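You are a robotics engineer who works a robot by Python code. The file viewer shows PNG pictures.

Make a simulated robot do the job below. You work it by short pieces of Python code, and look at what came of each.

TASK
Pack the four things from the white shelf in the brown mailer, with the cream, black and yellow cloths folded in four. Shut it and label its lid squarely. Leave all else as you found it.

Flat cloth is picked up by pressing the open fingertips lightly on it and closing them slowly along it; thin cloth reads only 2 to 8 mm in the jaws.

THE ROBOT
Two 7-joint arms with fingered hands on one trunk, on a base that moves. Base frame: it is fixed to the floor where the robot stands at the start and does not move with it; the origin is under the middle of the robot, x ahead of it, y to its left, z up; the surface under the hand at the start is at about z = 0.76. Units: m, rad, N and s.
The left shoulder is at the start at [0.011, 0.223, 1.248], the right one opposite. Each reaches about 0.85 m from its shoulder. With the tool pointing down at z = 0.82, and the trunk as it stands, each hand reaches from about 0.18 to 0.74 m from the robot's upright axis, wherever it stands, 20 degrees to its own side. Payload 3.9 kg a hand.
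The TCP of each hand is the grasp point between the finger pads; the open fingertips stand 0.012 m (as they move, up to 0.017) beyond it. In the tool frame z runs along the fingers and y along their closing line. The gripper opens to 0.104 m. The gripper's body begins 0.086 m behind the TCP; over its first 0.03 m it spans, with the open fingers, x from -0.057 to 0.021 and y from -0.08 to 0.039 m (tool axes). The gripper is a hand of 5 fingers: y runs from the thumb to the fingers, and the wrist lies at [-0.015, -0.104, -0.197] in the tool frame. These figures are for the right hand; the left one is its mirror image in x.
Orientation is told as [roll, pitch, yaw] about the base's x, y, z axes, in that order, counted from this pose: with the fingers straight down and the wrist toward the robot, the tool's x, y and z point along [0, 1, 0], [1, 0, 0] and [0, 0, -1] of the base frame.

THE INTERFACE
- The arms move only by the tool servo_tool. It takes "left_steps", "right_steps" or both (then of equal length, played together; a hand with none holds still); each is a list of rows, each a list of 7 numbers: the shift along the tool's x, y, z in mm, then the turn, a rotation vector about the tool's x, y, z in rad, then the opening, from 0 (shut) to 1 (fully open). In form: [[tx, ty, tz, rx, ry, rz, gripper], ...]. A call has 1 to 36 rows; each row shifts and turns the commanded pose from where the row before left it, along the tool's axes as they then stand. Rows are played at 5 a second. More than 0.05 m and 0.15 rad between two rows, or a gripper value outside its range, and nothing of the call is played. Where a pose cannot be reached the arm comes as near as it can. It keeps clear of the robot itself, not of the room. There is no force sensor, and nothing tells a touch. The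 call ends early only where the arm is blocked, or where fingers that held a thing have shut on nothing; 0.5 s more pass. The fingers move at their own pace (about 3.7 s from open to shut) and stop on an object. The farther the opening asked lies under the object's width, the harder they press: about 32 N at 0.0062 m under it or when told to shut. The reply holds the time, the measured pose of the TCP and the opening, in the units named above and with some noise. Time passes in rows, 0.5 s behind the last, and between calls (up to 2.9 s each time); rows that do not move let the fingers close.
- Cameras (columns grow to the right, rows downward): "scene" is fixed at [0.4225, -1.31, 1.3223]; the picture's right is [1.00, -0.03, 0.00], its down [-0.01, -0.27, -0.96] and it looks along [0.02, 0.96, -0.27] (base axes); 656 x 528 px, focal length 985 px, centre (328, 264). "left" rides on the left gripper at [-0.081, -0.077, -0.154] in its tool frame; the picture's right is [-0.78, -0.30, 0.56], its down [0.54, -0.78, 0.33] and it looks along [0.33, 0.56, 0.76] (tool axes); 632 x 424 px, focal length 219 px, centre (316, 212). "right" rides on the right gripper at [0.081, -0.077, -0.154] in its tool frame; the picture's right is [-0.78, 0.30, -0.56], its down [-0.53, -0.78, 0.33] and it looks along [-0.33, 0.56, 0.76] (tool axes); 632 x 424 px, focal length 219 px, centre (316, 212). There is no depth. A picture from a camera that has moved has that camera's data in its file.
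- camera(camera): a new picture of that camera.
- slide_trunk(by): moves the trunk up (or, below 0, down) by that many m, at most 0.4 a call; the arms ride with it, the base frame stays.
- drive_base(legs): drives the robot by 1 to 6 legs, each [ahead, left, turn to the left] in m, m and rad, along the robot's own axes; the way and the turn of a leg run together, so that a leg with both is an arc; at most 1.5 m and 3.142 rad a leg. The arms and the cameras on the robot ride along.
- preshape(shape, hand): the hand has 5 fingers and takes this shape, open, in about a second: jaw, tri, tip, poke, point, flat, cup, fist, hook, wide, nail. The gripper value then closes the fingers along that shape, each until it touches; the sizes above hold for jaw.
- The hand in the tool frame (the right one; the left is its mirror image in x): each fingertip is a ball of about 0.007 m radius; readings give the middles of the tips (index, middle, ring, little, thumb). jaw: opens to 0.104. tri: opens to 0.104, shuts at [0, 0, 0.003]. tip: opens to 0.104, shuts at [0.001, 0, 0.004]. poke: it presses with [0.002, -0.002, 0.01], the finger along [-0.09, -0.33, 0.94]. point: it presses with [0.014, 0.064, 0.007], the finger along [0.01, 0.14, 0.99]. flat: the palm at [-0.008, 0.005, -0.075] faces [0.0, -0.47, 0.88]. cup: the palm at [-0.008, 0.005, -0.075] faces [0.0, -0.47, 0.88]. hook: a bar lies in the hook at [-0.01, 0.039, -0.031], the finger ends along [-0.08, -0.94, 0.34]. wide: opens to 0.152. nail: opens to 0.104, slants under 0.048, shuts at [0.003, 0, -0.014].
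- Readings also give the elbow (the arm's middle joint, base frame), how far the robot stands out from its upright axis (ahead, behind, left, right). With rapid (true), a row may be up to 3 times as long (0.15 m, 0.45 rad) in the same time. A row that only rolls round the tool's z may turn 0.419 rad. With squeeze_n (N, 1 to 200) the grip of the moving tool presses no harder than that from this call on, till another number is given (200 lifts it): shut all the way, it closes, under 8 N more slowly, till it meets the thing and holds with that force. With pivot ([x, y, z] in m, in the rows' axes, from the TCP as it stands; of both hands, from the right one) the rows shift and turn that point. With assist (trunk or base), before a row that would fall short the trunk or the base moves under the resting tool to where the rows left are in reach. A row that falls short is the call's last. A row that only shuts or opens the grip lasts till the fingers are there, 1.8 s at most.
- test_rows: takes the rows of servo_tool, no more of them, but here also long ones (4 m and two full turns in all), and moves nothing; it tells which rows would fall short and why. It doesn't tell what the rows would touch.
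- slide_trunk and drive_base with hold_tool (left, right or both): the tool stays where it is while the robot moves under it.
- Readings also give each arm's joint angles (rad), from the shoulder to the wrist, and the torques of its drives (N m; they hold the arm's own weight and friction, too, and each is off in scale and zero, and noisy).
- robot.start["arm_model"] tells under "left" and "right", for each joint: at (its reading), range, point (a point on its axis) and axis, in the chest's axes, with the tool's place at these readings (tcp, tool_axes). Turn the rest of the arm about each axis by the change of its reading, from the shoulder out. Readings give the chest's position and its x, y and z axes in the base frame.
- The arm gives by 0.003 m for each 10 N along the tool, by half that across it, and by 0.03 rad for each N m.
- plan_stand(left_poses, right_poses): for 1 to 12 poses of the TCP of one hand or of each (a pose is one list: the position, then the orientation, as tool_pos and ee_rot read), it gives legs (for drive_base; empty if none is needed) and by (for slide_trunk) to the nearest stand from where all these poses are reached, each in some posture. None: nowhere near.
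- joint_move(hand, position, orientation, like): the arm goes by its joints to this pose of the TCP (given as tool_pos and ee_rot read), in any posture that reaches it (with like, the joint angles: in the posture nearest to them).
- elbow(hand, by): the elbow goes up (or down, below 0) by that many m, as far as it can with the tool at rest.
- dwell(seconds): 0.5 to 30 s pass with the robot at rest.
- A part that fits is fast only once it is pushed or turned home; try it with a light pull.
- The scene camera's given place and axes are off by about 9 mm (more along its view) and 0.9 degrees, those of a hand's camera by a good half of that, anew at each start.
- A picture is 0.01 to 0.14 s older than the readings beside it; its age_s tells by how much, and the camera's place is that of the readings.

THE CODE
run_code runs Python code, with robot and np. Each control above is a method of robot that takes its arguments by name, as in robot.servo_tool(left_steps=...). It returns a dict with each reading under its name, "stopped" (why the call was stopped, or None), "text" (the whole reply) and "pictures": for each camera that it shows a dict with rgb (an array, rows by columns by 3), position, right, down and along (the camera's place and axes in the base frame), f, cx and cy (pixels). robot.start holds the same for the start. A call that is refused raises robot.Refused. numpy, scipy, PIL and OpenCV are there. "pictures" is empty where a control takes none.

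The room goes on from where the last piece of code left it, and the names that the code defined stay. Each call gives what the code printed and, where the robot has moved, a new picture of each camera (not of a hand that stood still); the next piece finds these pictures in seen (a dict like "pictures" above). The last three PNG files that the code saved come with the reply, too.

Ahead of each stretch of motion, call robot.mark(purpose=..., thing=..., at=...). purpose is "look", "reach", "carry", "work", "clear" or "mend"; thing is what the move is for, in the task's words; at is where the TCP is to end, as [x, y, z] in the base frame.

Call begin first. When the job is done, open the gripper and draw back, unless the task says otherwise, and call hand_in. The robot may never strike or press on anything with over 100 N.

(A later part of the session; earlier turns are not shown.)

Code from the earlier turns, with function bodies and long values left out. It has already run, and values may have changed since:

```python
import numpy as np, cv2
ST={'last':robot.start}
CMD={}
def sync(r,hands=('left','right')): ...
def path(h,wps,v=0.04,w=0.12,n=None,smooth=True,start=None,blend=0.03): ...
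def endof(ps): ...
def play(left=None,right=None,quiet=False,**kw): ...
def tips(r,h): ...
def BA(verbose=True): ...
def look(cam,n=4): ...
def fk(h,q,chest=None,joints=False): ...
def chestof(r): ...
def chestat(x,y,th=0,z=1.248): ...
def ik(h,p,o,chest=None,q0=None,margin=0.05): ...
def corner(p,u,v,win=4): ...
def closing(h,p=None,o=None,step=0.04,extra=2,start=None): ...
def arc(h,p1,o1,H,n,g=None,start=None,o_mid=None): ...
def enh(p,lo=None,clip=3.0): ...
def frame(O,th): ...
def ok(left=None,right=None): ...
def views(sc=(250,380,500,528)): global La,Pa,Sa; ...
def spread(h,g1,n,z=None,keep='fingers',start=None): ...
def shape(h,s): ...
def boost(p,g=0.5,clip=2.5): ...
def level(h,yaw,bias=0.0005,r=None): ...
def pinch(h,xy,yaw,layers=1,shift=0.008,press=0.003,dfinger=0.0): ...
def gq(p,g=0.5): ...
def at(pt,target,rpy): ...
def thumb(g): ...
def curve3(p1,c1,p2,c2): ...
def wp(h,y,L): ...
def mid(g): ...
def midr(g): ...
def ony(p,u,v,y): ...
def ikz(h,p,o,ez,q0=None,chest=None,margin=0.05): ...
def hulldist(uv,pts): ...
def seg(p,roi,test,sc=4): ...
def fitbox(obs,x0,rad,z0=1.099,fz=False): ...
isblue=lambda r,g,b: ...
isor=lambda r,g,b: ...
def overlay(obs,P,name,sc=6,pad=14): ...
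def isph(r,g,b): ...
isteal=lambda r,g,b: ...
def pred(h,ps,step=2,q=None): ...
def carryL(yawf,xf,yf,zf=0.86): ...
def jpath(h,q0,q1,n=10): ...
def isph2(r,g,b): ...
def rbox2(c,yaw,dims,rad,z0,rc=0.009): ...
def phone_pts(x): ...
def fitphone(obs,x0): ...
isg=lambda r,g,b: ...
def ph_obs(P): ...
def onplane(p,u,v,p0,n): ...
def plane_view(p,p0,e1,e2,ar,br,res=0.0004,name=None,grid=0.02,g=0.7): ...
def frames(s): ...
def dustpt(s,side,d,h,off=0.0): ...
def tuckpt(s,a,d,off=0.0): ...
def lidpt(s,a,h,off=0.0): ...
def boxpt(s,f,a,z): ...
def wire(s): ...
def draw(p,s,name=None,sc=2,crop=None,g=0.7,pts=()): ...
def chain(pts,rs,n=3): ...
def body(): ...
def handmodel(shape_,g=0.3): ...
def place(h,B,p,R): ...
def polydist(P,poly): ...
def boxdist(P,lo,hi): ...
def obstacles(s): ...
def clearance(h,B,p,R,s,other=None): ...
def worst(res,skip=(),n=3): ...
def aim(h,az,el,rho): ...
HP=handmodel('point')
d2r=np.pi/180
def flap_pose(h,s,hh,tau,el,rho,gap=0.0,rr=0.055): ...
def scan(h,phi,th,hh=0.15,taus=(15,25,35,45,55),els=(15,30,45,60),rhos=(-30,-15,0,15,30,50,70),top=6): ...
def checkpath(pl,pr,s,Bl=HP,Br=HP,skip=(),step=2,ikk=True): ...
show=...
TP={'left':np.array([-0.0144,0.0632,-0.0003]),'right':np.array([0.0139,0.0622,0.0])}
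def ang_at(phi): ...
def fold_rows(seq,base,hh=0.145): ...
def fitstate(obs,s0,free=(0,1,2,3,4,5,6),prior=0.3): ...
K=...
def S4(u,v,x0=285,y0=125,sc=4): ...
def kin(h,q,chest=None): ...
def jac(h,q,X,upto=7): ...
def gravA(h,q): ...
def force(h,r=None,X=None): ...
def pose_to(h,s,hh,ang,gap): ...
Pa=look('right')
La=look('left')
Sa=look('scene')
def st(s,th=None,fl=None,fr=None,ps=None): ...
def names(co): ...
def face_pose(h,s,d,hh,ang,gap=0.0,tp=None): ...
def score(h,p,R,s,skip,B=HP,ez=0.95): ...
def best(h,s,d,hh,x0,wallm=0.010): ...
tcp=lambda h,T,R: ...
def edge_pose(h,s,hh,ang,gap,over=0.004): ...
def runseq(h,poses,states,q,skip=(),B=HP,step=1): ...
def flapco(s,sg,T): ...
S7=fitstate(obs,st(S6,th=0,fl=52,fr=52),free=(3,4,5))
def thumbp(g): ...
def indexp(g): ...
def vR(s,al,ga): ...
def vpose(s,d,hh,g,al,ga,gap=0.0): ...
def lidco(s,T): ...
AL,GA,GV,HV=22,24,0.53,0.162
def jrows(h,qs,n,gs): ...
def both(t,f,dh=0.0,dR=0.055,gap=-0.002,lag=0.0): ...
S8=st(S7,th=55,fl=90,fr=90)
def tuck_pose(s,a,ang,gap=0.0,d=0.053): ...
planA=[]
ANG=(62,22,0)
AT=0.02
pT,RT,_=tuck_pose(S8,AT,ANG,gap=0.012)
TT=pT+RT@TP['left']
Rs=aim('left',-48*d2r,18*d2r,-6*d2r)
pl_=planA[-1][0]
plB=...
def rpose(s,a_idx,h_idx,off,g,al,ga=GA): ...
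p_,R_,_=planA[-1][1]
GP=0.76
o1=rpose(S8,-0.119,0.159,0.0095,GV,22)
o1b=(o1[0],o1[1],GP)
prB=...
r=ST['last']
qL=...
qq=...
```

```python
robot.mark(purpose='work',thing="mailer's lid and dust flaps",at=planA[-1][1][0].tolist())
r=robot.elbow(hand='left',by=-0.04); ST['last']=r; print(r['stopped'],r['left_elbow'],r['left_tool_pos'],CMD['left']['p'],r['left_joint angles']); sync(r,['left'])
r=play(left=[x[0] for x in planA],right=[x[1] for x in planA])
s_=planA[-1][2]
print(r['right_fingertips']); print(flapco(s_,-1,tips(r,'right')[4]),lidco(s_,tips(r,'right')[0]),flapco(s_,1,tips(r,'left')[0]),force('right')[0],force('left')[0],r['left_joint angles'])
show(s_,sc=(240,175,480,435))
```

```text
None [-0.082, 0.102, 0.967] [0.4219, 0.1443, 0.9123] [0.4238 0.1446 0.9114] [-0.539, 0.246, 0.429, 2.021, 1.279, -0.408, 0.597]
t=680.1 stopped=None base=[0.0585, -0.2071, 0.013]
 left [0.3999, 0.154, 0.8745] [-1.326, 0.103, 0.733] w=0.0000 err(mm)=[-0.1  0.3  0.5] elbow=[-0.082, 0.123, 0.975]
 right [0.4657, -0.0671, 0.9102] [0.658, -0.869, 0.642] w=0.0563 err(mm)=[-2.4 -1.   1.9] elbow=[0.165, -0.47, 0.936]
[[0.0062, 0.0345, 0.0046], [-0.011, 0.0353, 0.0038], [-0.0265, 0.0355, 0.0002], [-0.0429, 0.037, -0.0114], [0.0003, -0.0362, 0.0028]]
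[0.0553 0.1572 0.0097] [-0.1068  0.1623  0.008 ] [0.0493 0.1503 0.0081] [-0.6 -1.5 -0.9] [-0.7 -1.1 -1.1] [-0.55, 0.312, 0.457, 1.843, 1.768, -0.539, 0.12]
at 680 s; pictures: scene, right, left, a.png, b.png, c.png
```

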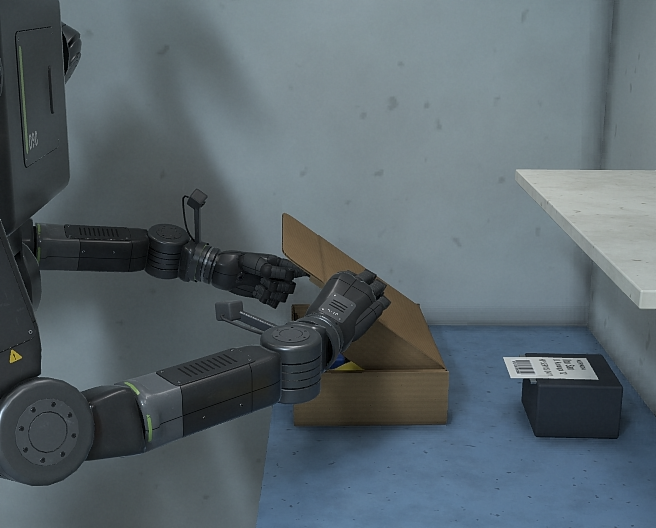

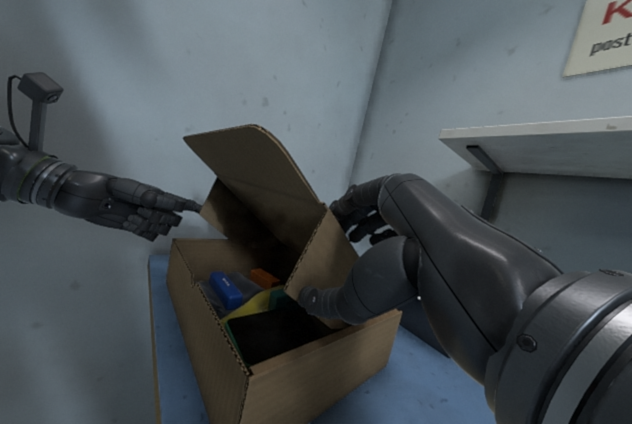

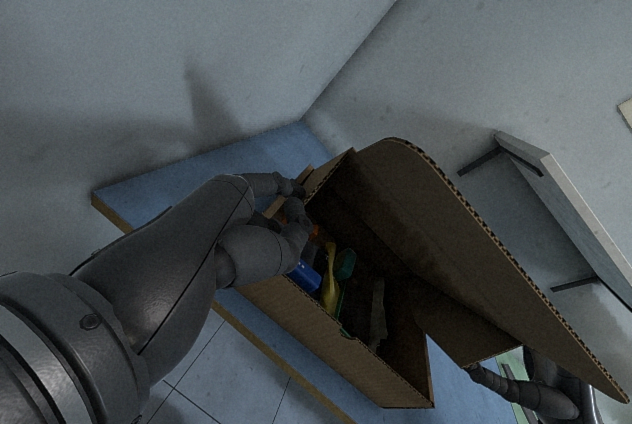

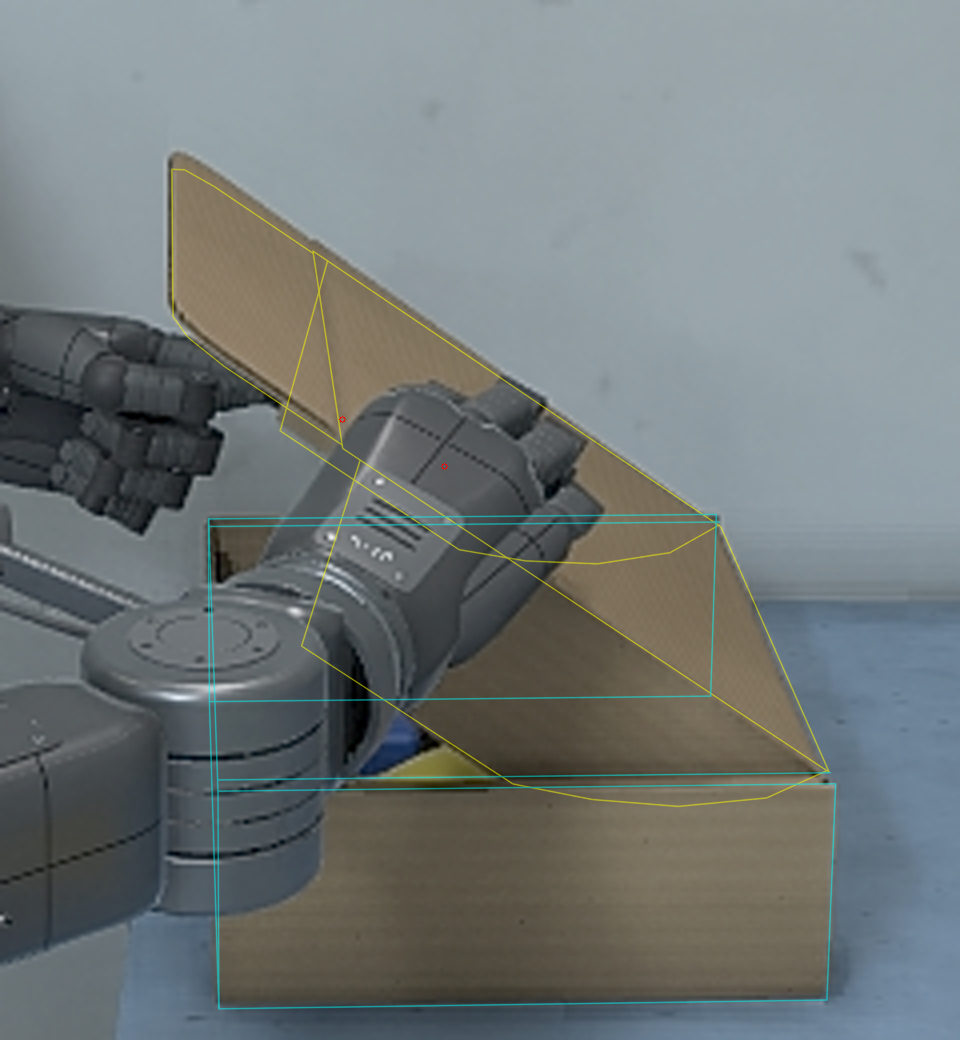

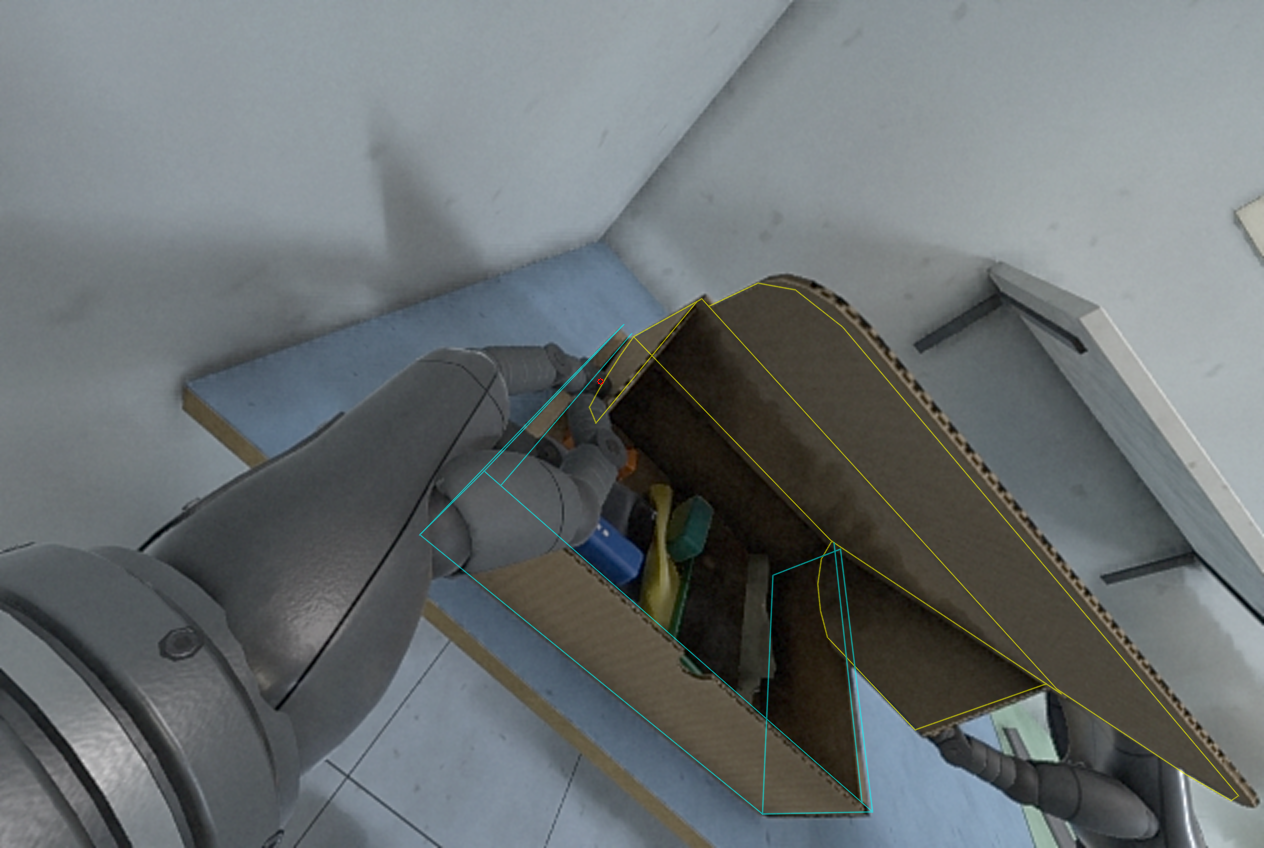

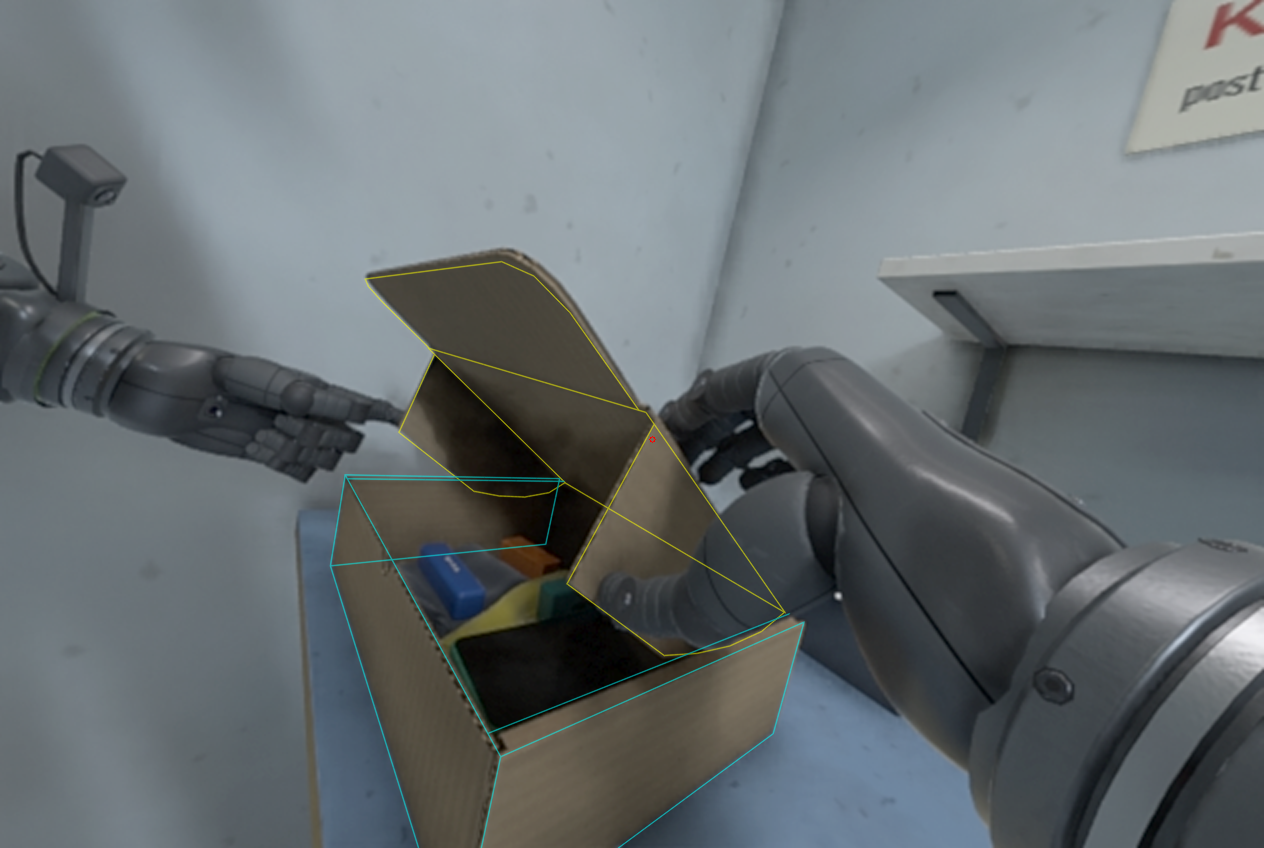

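```python
GP=0.73
o1=rpose(S8,-0.118,0.157,0.0085,GV,22); o1b=(o1[0],o1[1],GP)
o2=rpose(S8,-0.116,0.157,0.0095,GP,18)
prB=[rpose(S8,-0.112,0.158,0.0085,GV,22),(o1[0],o1[1],0.63),o1b,o1b,(o1[0]*0.7+0.3*o2[0],vR(S8,21,GA),GP),(o1[0]*0.3+0.7*o2[0],vR(S8,19.5,GA),GP),o2,rpose(S8,-0.114,0.157,0.009,GP,16),rpose(S8,-0.109,0.157,0.009,GP,15),rpose(S8,-0.103,0.157,0.009,GP,14)]
for p,R,g in prB[-4:]: print('idx',lidco(S8,p+R@indexp(g)),'thumb',flapco(S8,-1,p+R@thumbp(g)),round((p+R@thumbp(g))[2],3),worst(clearance('right',handmodel('jaw',g),p,R,S8),[('tip','lid')],3))
S8l=st(S8,th=54.3)
pT,RT,_=tuck_pose(S8l,AT,ANG,gap=0.010)
plB=path('left',[(tcp('left',[0.445,0.222,0.887],pl_[1]),pl_[1],1.0),(tcp('left',[0.415,0.228,0.92],Rs),Rs,1.0),(tcp('left',[0.40,0.222,1.016],Rs),Rs,1.0),(tcp('left',[0.40,0.17,1.024],RT),RT,1.0),(pT+[0,0.02,0.01],RT,1.0),(pT,RT,1.0)],v=0.03,w=0.12,blend=0.015)
plB=[(tcp('left',[0.449,0.200,0.883],pl_[1]),pl_[1],1.0)]+plB
assert ok(left=plB)
robot.mark(purpose='reach',thing="mailer's tuck flap",at=pT.tolist())
r=play(left=plB,right=prB)
print(r['right_fingertips']); print(flapco(S8,-1,tips(r,'right')[4]),lidco(S8,tips(r,'right')[0]),r['left_joint angles'],r['stands out'])
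show(S8,sc=(240,175,480,435))
```

```text
idx [-0.116   0.157   0.0095] thumb [0.0759 0.1519 0.0133] 0.862 thumbtip-dR 6 tip-dR 8 fingers-lid 8
idx [-0.114  0.157  0.009] thumb [0.0775 0.1519 0.0083] 0.861 thumbtip-dR 4 tip-dR 7 fingers-lid 8
idx [-0.109  0.157  0.009] thumb [0.078  0.1519 0.0018] 0.86 thumbtip-dR 3 fingers-lid 7 tip-dR 9
idx [-0.103  0.157  0.009] thumb [ 0.0784  0.1519 -0.0058] 0.86 thumbtip-dR 0 thumb-dR 5 fingers-lid 7
t=684.3 stopped=None base=[0.0585, -0.2072, 0.013]
 left [0.3556, 0.0512, 0.9885] [-1.187, 0.002, 0.513] w=0.0000 err(mm)=[ 1.5  0.2 -0.8] elbow=[-0.129, 0.173, 1.036]
 right [0.4609, -0.0618, 0.8993] [0.82, -0.923, 0.433] w=0.0775 err(mm)=[-2.2 -0.7  1.6] elbow=[0.123, -0.428, 0.924]
[[0.0063, 0.0448, 0.0037], [-0.0111, 0.0455, 0.0037], [-0.0267, 0.0454, -0.0002], [-0.0421, 0.0452, -0.0138], [0.0009, -0.0457, 0.0026]]
[ 0.0781  0.1555 -0.0052] [-0.104   0.1603  0.009 ] [-0.801, 0.48, 0.442, 2.389, 1.278, -0.503, 0.667] [0.47, 0.33, 0.46, 0.29]
at 684 s; pictures: scene, right, left, a.png, b.png, c.png
```

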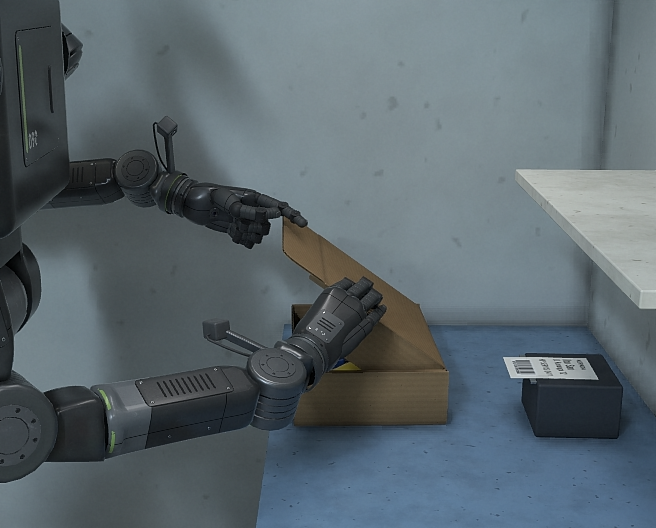

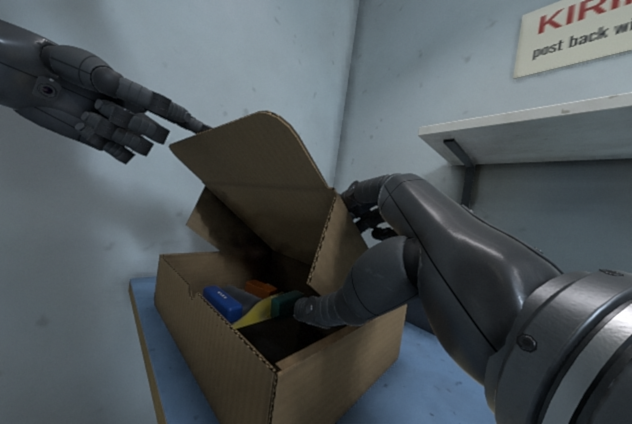

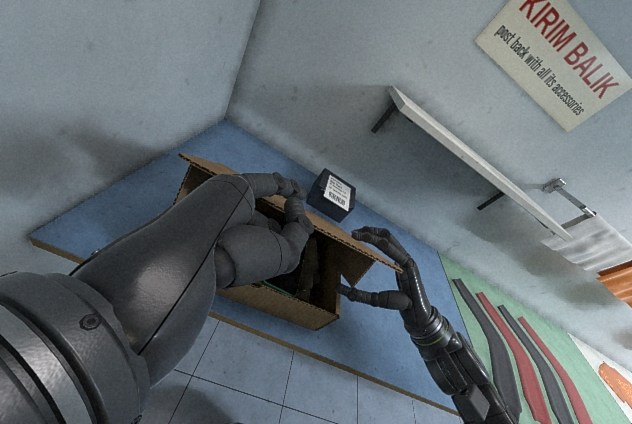

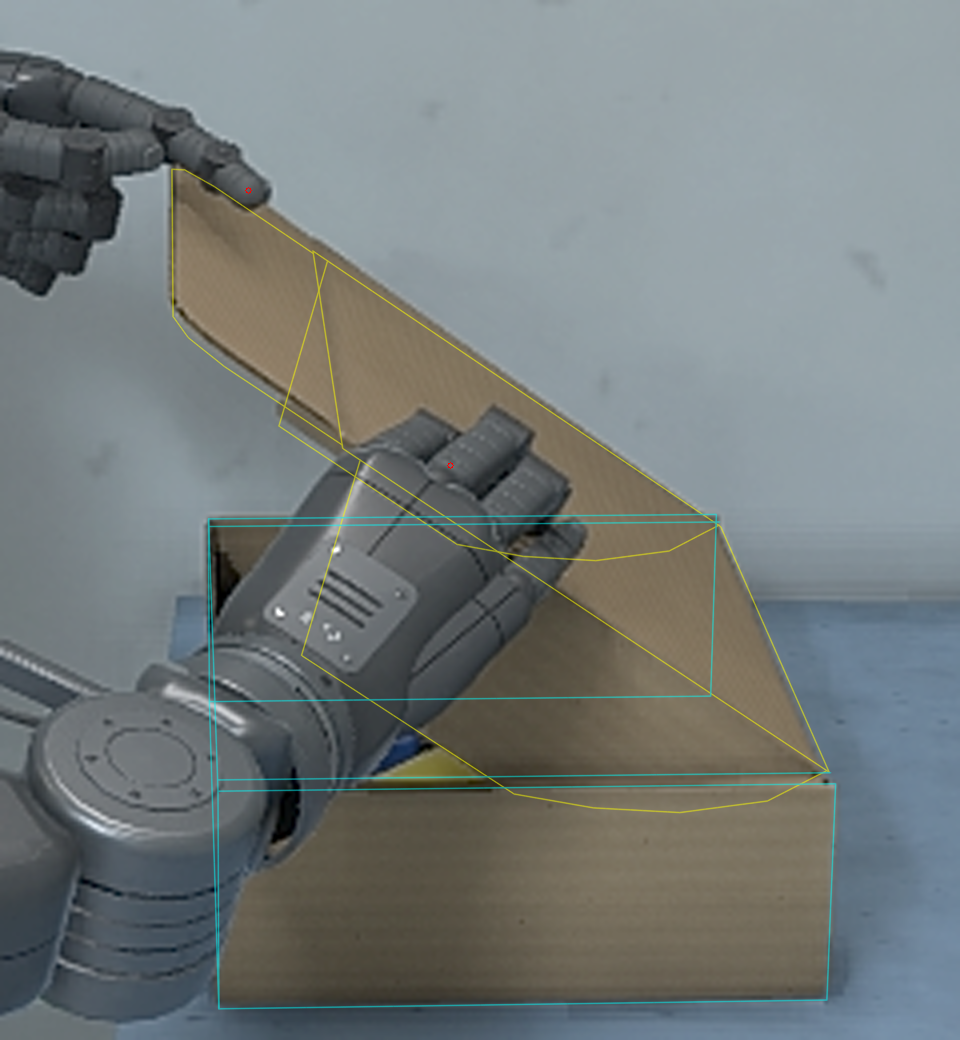

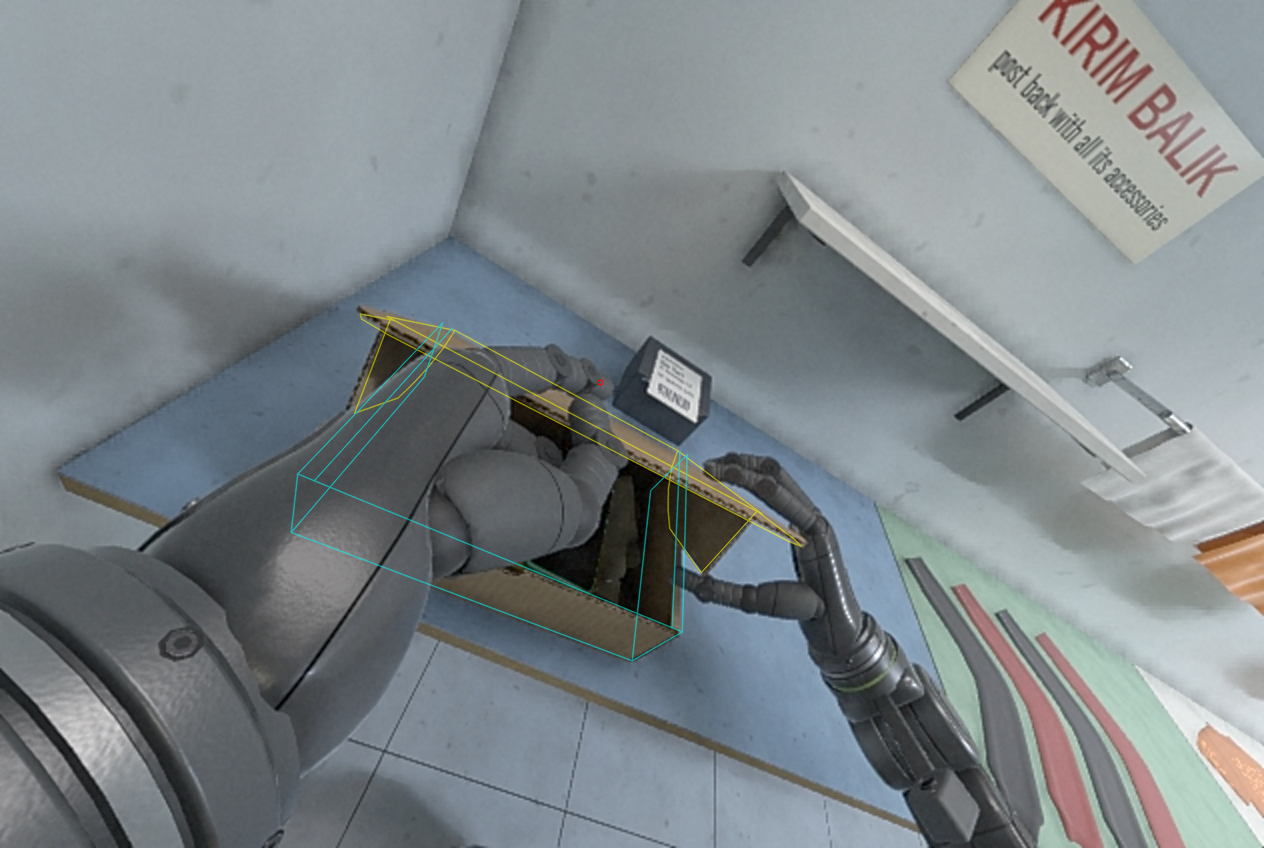

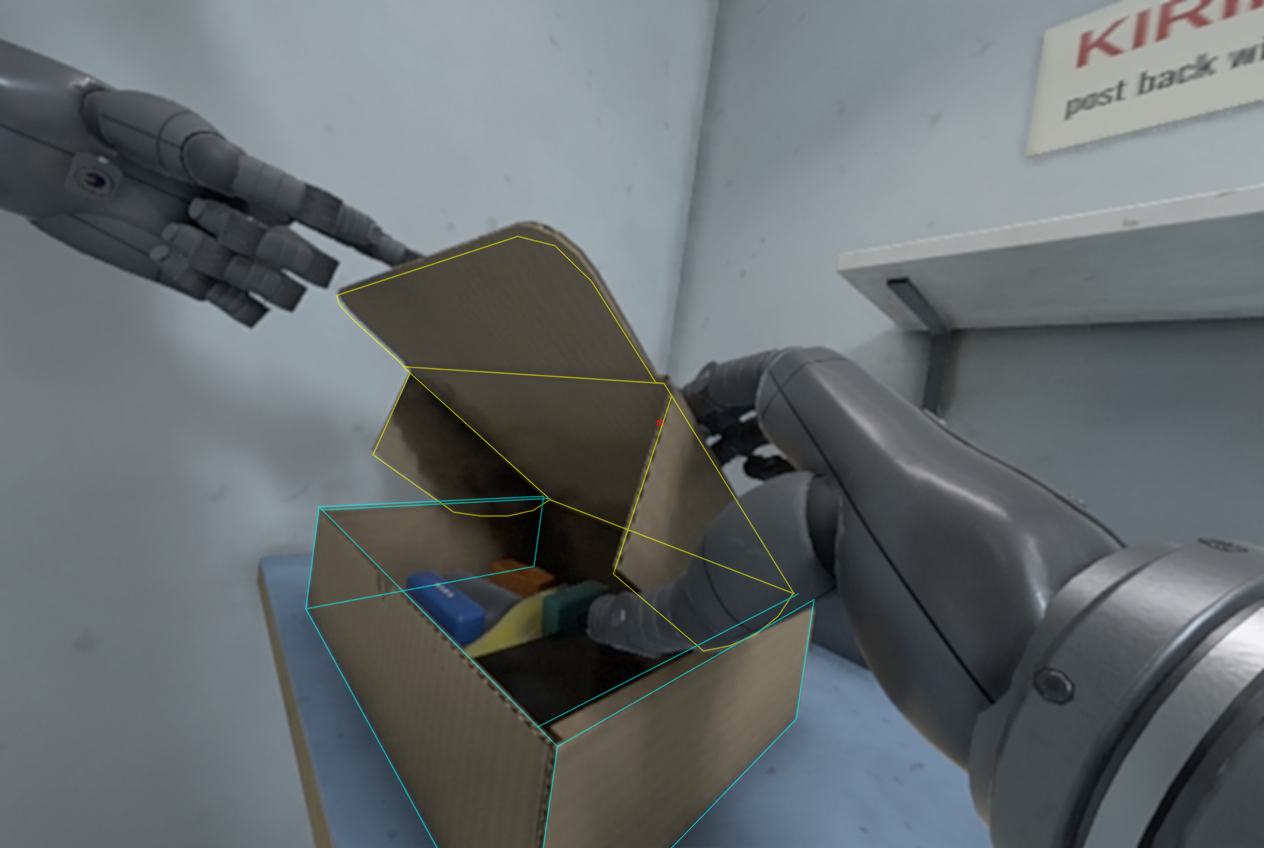

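```python
seqT=[(54.5,0,0.002),(56.5,2,-0.002),(58,10,-0.004),(58,21,-0.004),(58,33,-0.004),(57.5,45,-0.003)]
sT=[st(S8,th=t,ps=p_) for t,p_,g in seqT]
plT=[tuck_pose(s_,AT,ANG,gap=g,d=0.052) for s_,(t,p_,g) in zip(sT,seqT)]
runseq('left',plT,sT,ST['last']['left_joint angles'],skip=[('tip','tuck'),('index','tuck')])
robot.mark(purpose='work',thing="mailer's tuck flap",at=plT[-1][0].tolist())
r=play(left=plT,right=[rpose(S8,-0.099,0.156,0.010,GP,14)])
s_=sT[-1]
print(r['right_fingertips'],r['left_fingertips'][0]); print(flapco(s_,-1,tips(r,'right')[4]),force('right',X=tips(r,'right')[4])[0],force('left')[0],r['left_joint angles'])
show(s_,sc=(240,175,480,435))
```

```text
0 [0.407 0.077 0.995] thumb-tuck 16 curled-tuck 24 palm-tuck 35  [-0.14  0.17  1.04] [-0.83  0.48  0.43  2.38  1.32 -0.47  0.6 ]
1 [0.398 0.077 0.982] thumb-tuck 17 curled-tuck 28 palm-tuck 37  [-0.15  0.17  1.05] [-0.87  0.47  0.42  2.35  1.41 -0.43  0.48]
2 [0.389 0.077 0.968] thumb-tuck 18 curled-tuck 29 palm-tuck 38  [-0.15  0.16  1.05] [-0.89  0.44  0.4   2.32  1.51 -0.42  0.34]
3 [0.385 0.077 0.959] thumb-tuck 19 curled-tuck 28 palm-tuck 39  [-0.16  0.15  1.05] [-0.89  0.42  0.39  2.3   1.56 -0.42  0.26]
4 [0.382 0.077 0.948] thumb-tuck 21 curled-tuck 29 palm-tuck 40  [-0.16  0.15  1.04] [-0.89  0.39  0.38  2.27  1.61 -0.43  0.18]
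5 [0.383 0.077 0.94 ] thumb-tuck 25 curled-tuck 31 palm-tuck 43  [-0.16  0.14  1.04] [-0.87  0.38  0.37  2.25  1.63 -0.44  0.14]
t=686.1 stopped=None base=[0.0585, -0.2071, 0.013]
 left [0.3269, 0.0505, 0.9262] [-1.189, -0.002, 0.515] w=0.0960 err(mm)=[ 1.3  0.2 -0.4] elbow=[-0.152, 0.157, 1.047]
 right [0.4616, -0.0574, 0.8995] [0.819, -0.925, 0.436] w=0.0737 err(mm)=[-2.8 -0.4  1.6] elbow=[0.125, -0.425, 0.924]
[[0.0063, 0.0448, 0.0037], [-0.0111, 0.0455, 0.0037], [-0.0267, 0.0454, -0.0002], [-0.0425, 0.0449, -0.0129], [0.0004, -0.0452, 0.0029]] [-0.0116, 0.0608, 0.0006]
[ 0.0702  0.1574 -0.0098] [ 0.2 -2.6  1.1] [-0.9  0.4 -2.6] [-0.887, 0.435, 0.34, 2.248, 1.646, -0.379, 0.145]
at 686 s; pictures: scene, right, left, a.png, b.png, c.png
```

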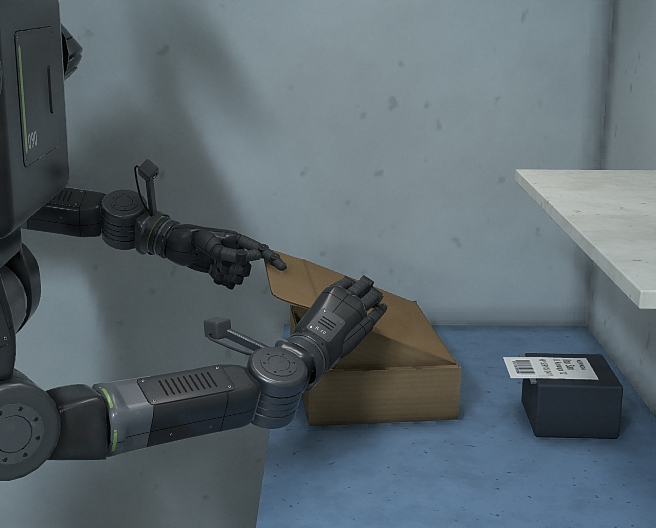

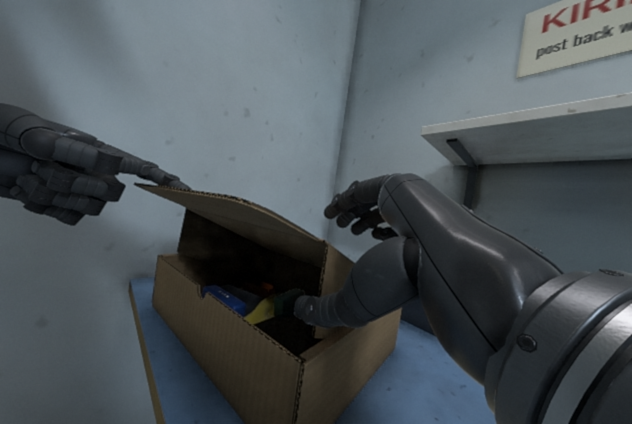

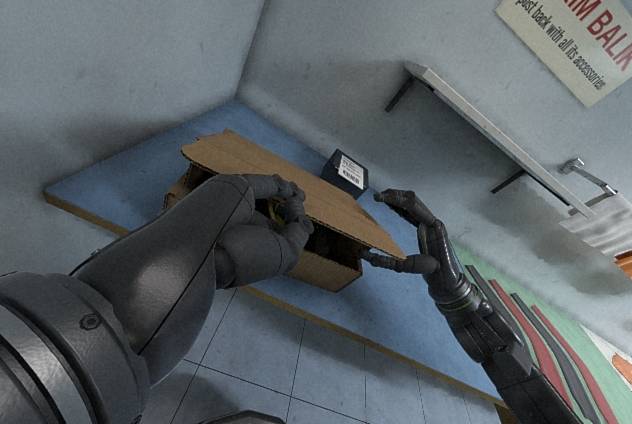

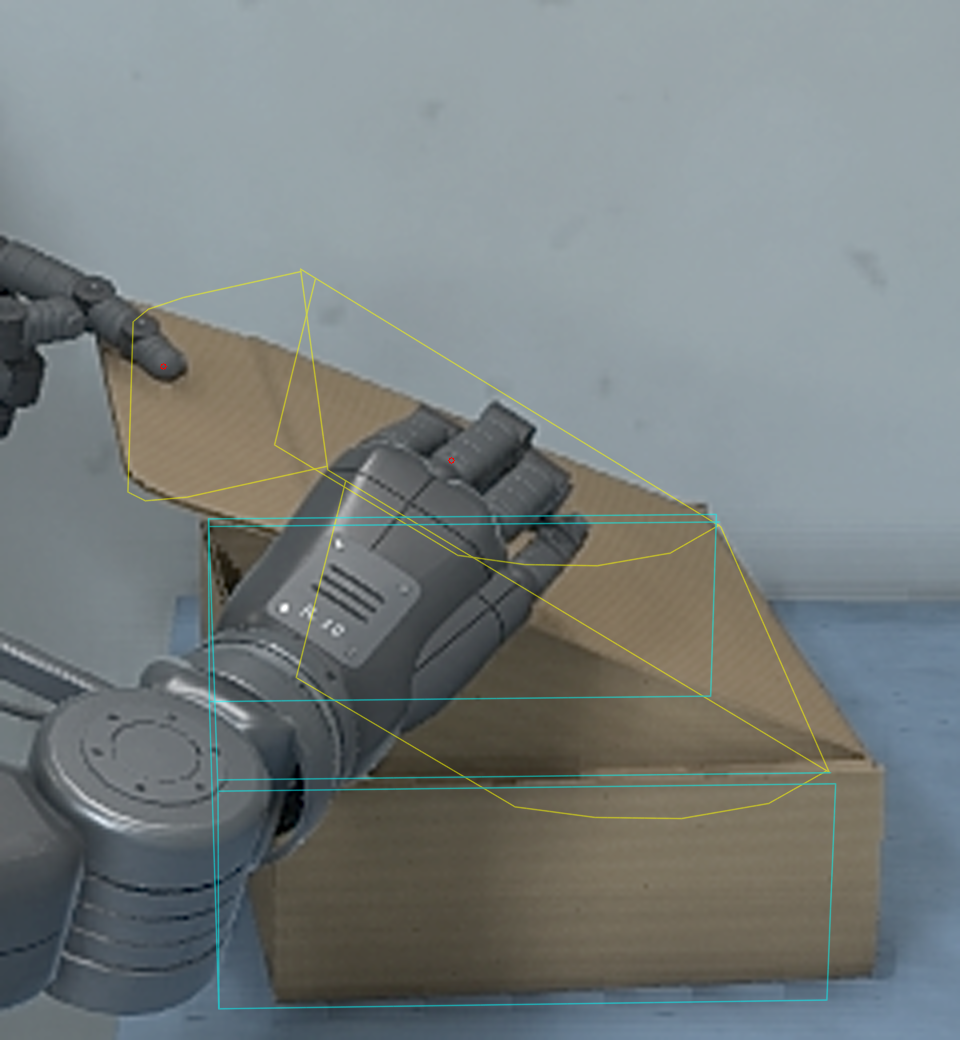

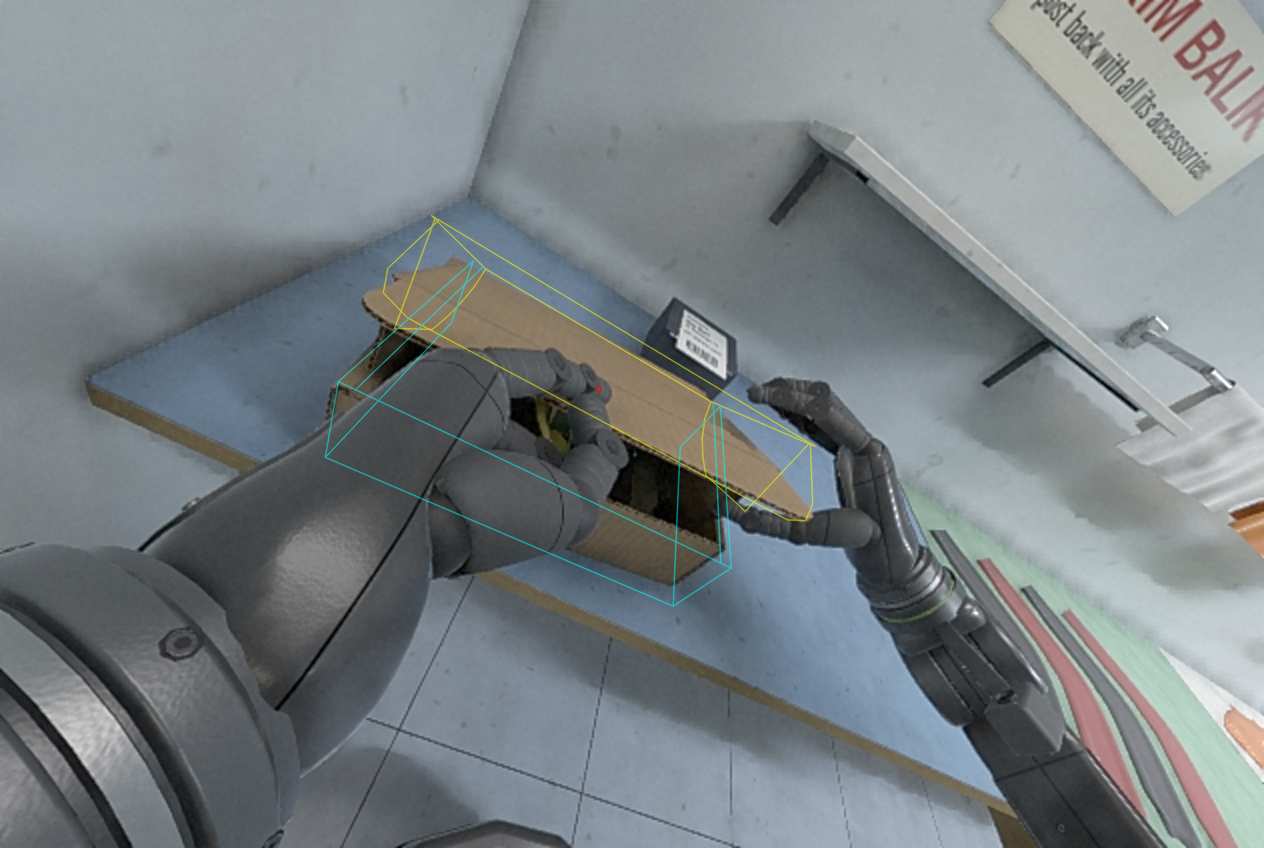

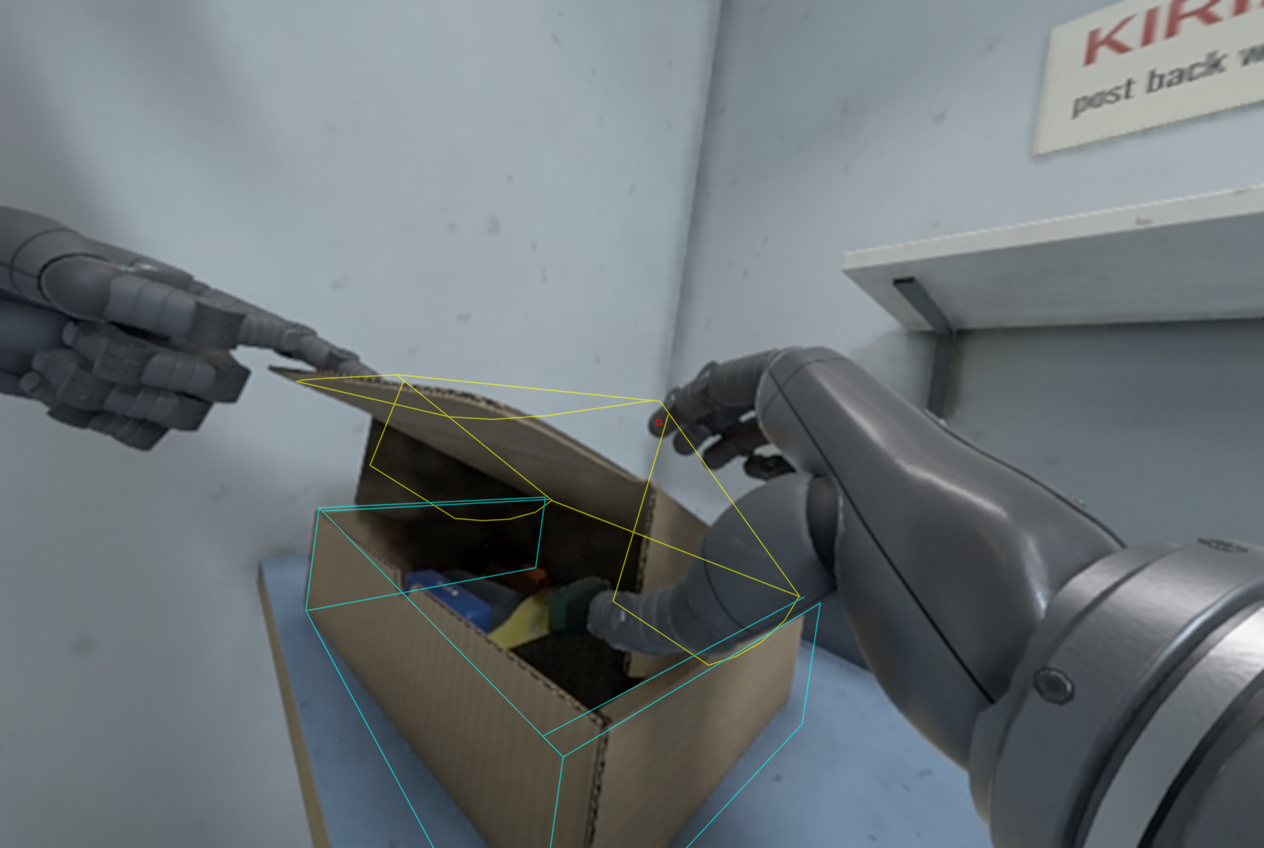

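```python
S5v=lambda u,v:(240+u/4,175+v/4)
obs=[(Sa,K['BRt'],*S5v(884,768)),(Sa,K['BRb'],*S5v(873,974)),(Sa,K['FRb'],*S5v(278,1002)),(Sa,K['FLt'],*S5v(200,522)),(Sa,K['cL'],*S5v(252,342)),
     (Pa,K['FRt'],610/2,718/2),(Pa,K['FLt'],321/2,509/2),(Pa,K['cR'],652/2,484/2),(Pa,K['cL'],372/2,417/2),(La,K['FRb'],674/2,586/2),(La,K['FRt'],724/2,553/2)]
s0=st(S8,th=69,ps=5); s0[2]=0.1; s0[0]=0.61
S9=fitstate(obs,s0,free=(0,1,2,3))
S9[6]=5*d2r
draw(Sa,S9,'a.png',4,(240,175,480,435)); draw(La,S9,'b.png'); draw(Pa,S9,'c.png')
r=ST['last']; print(lidco(S9,tips(r,'right')[4]),lidco(S9,tips(r,'left')[0]))
```

```text
state [0.6115 0.0742 0.0882] [67.4 90.  90.   5. ] res [ 0.8 -0.   1.3  2.8 -1.1  1.8  3.5 -0.7  1.9  0.9 -0.3  3.9 -1.  -0.9 -1.7 -0.1 -4.7 -5.6 -0.6 -0.3  4.3 -5.6]
[-0.1245  0.1815 -0.0481] [0.0221 0.2491 0.0045]
at 686 s; pictures: a.png, b.png, c.png
```

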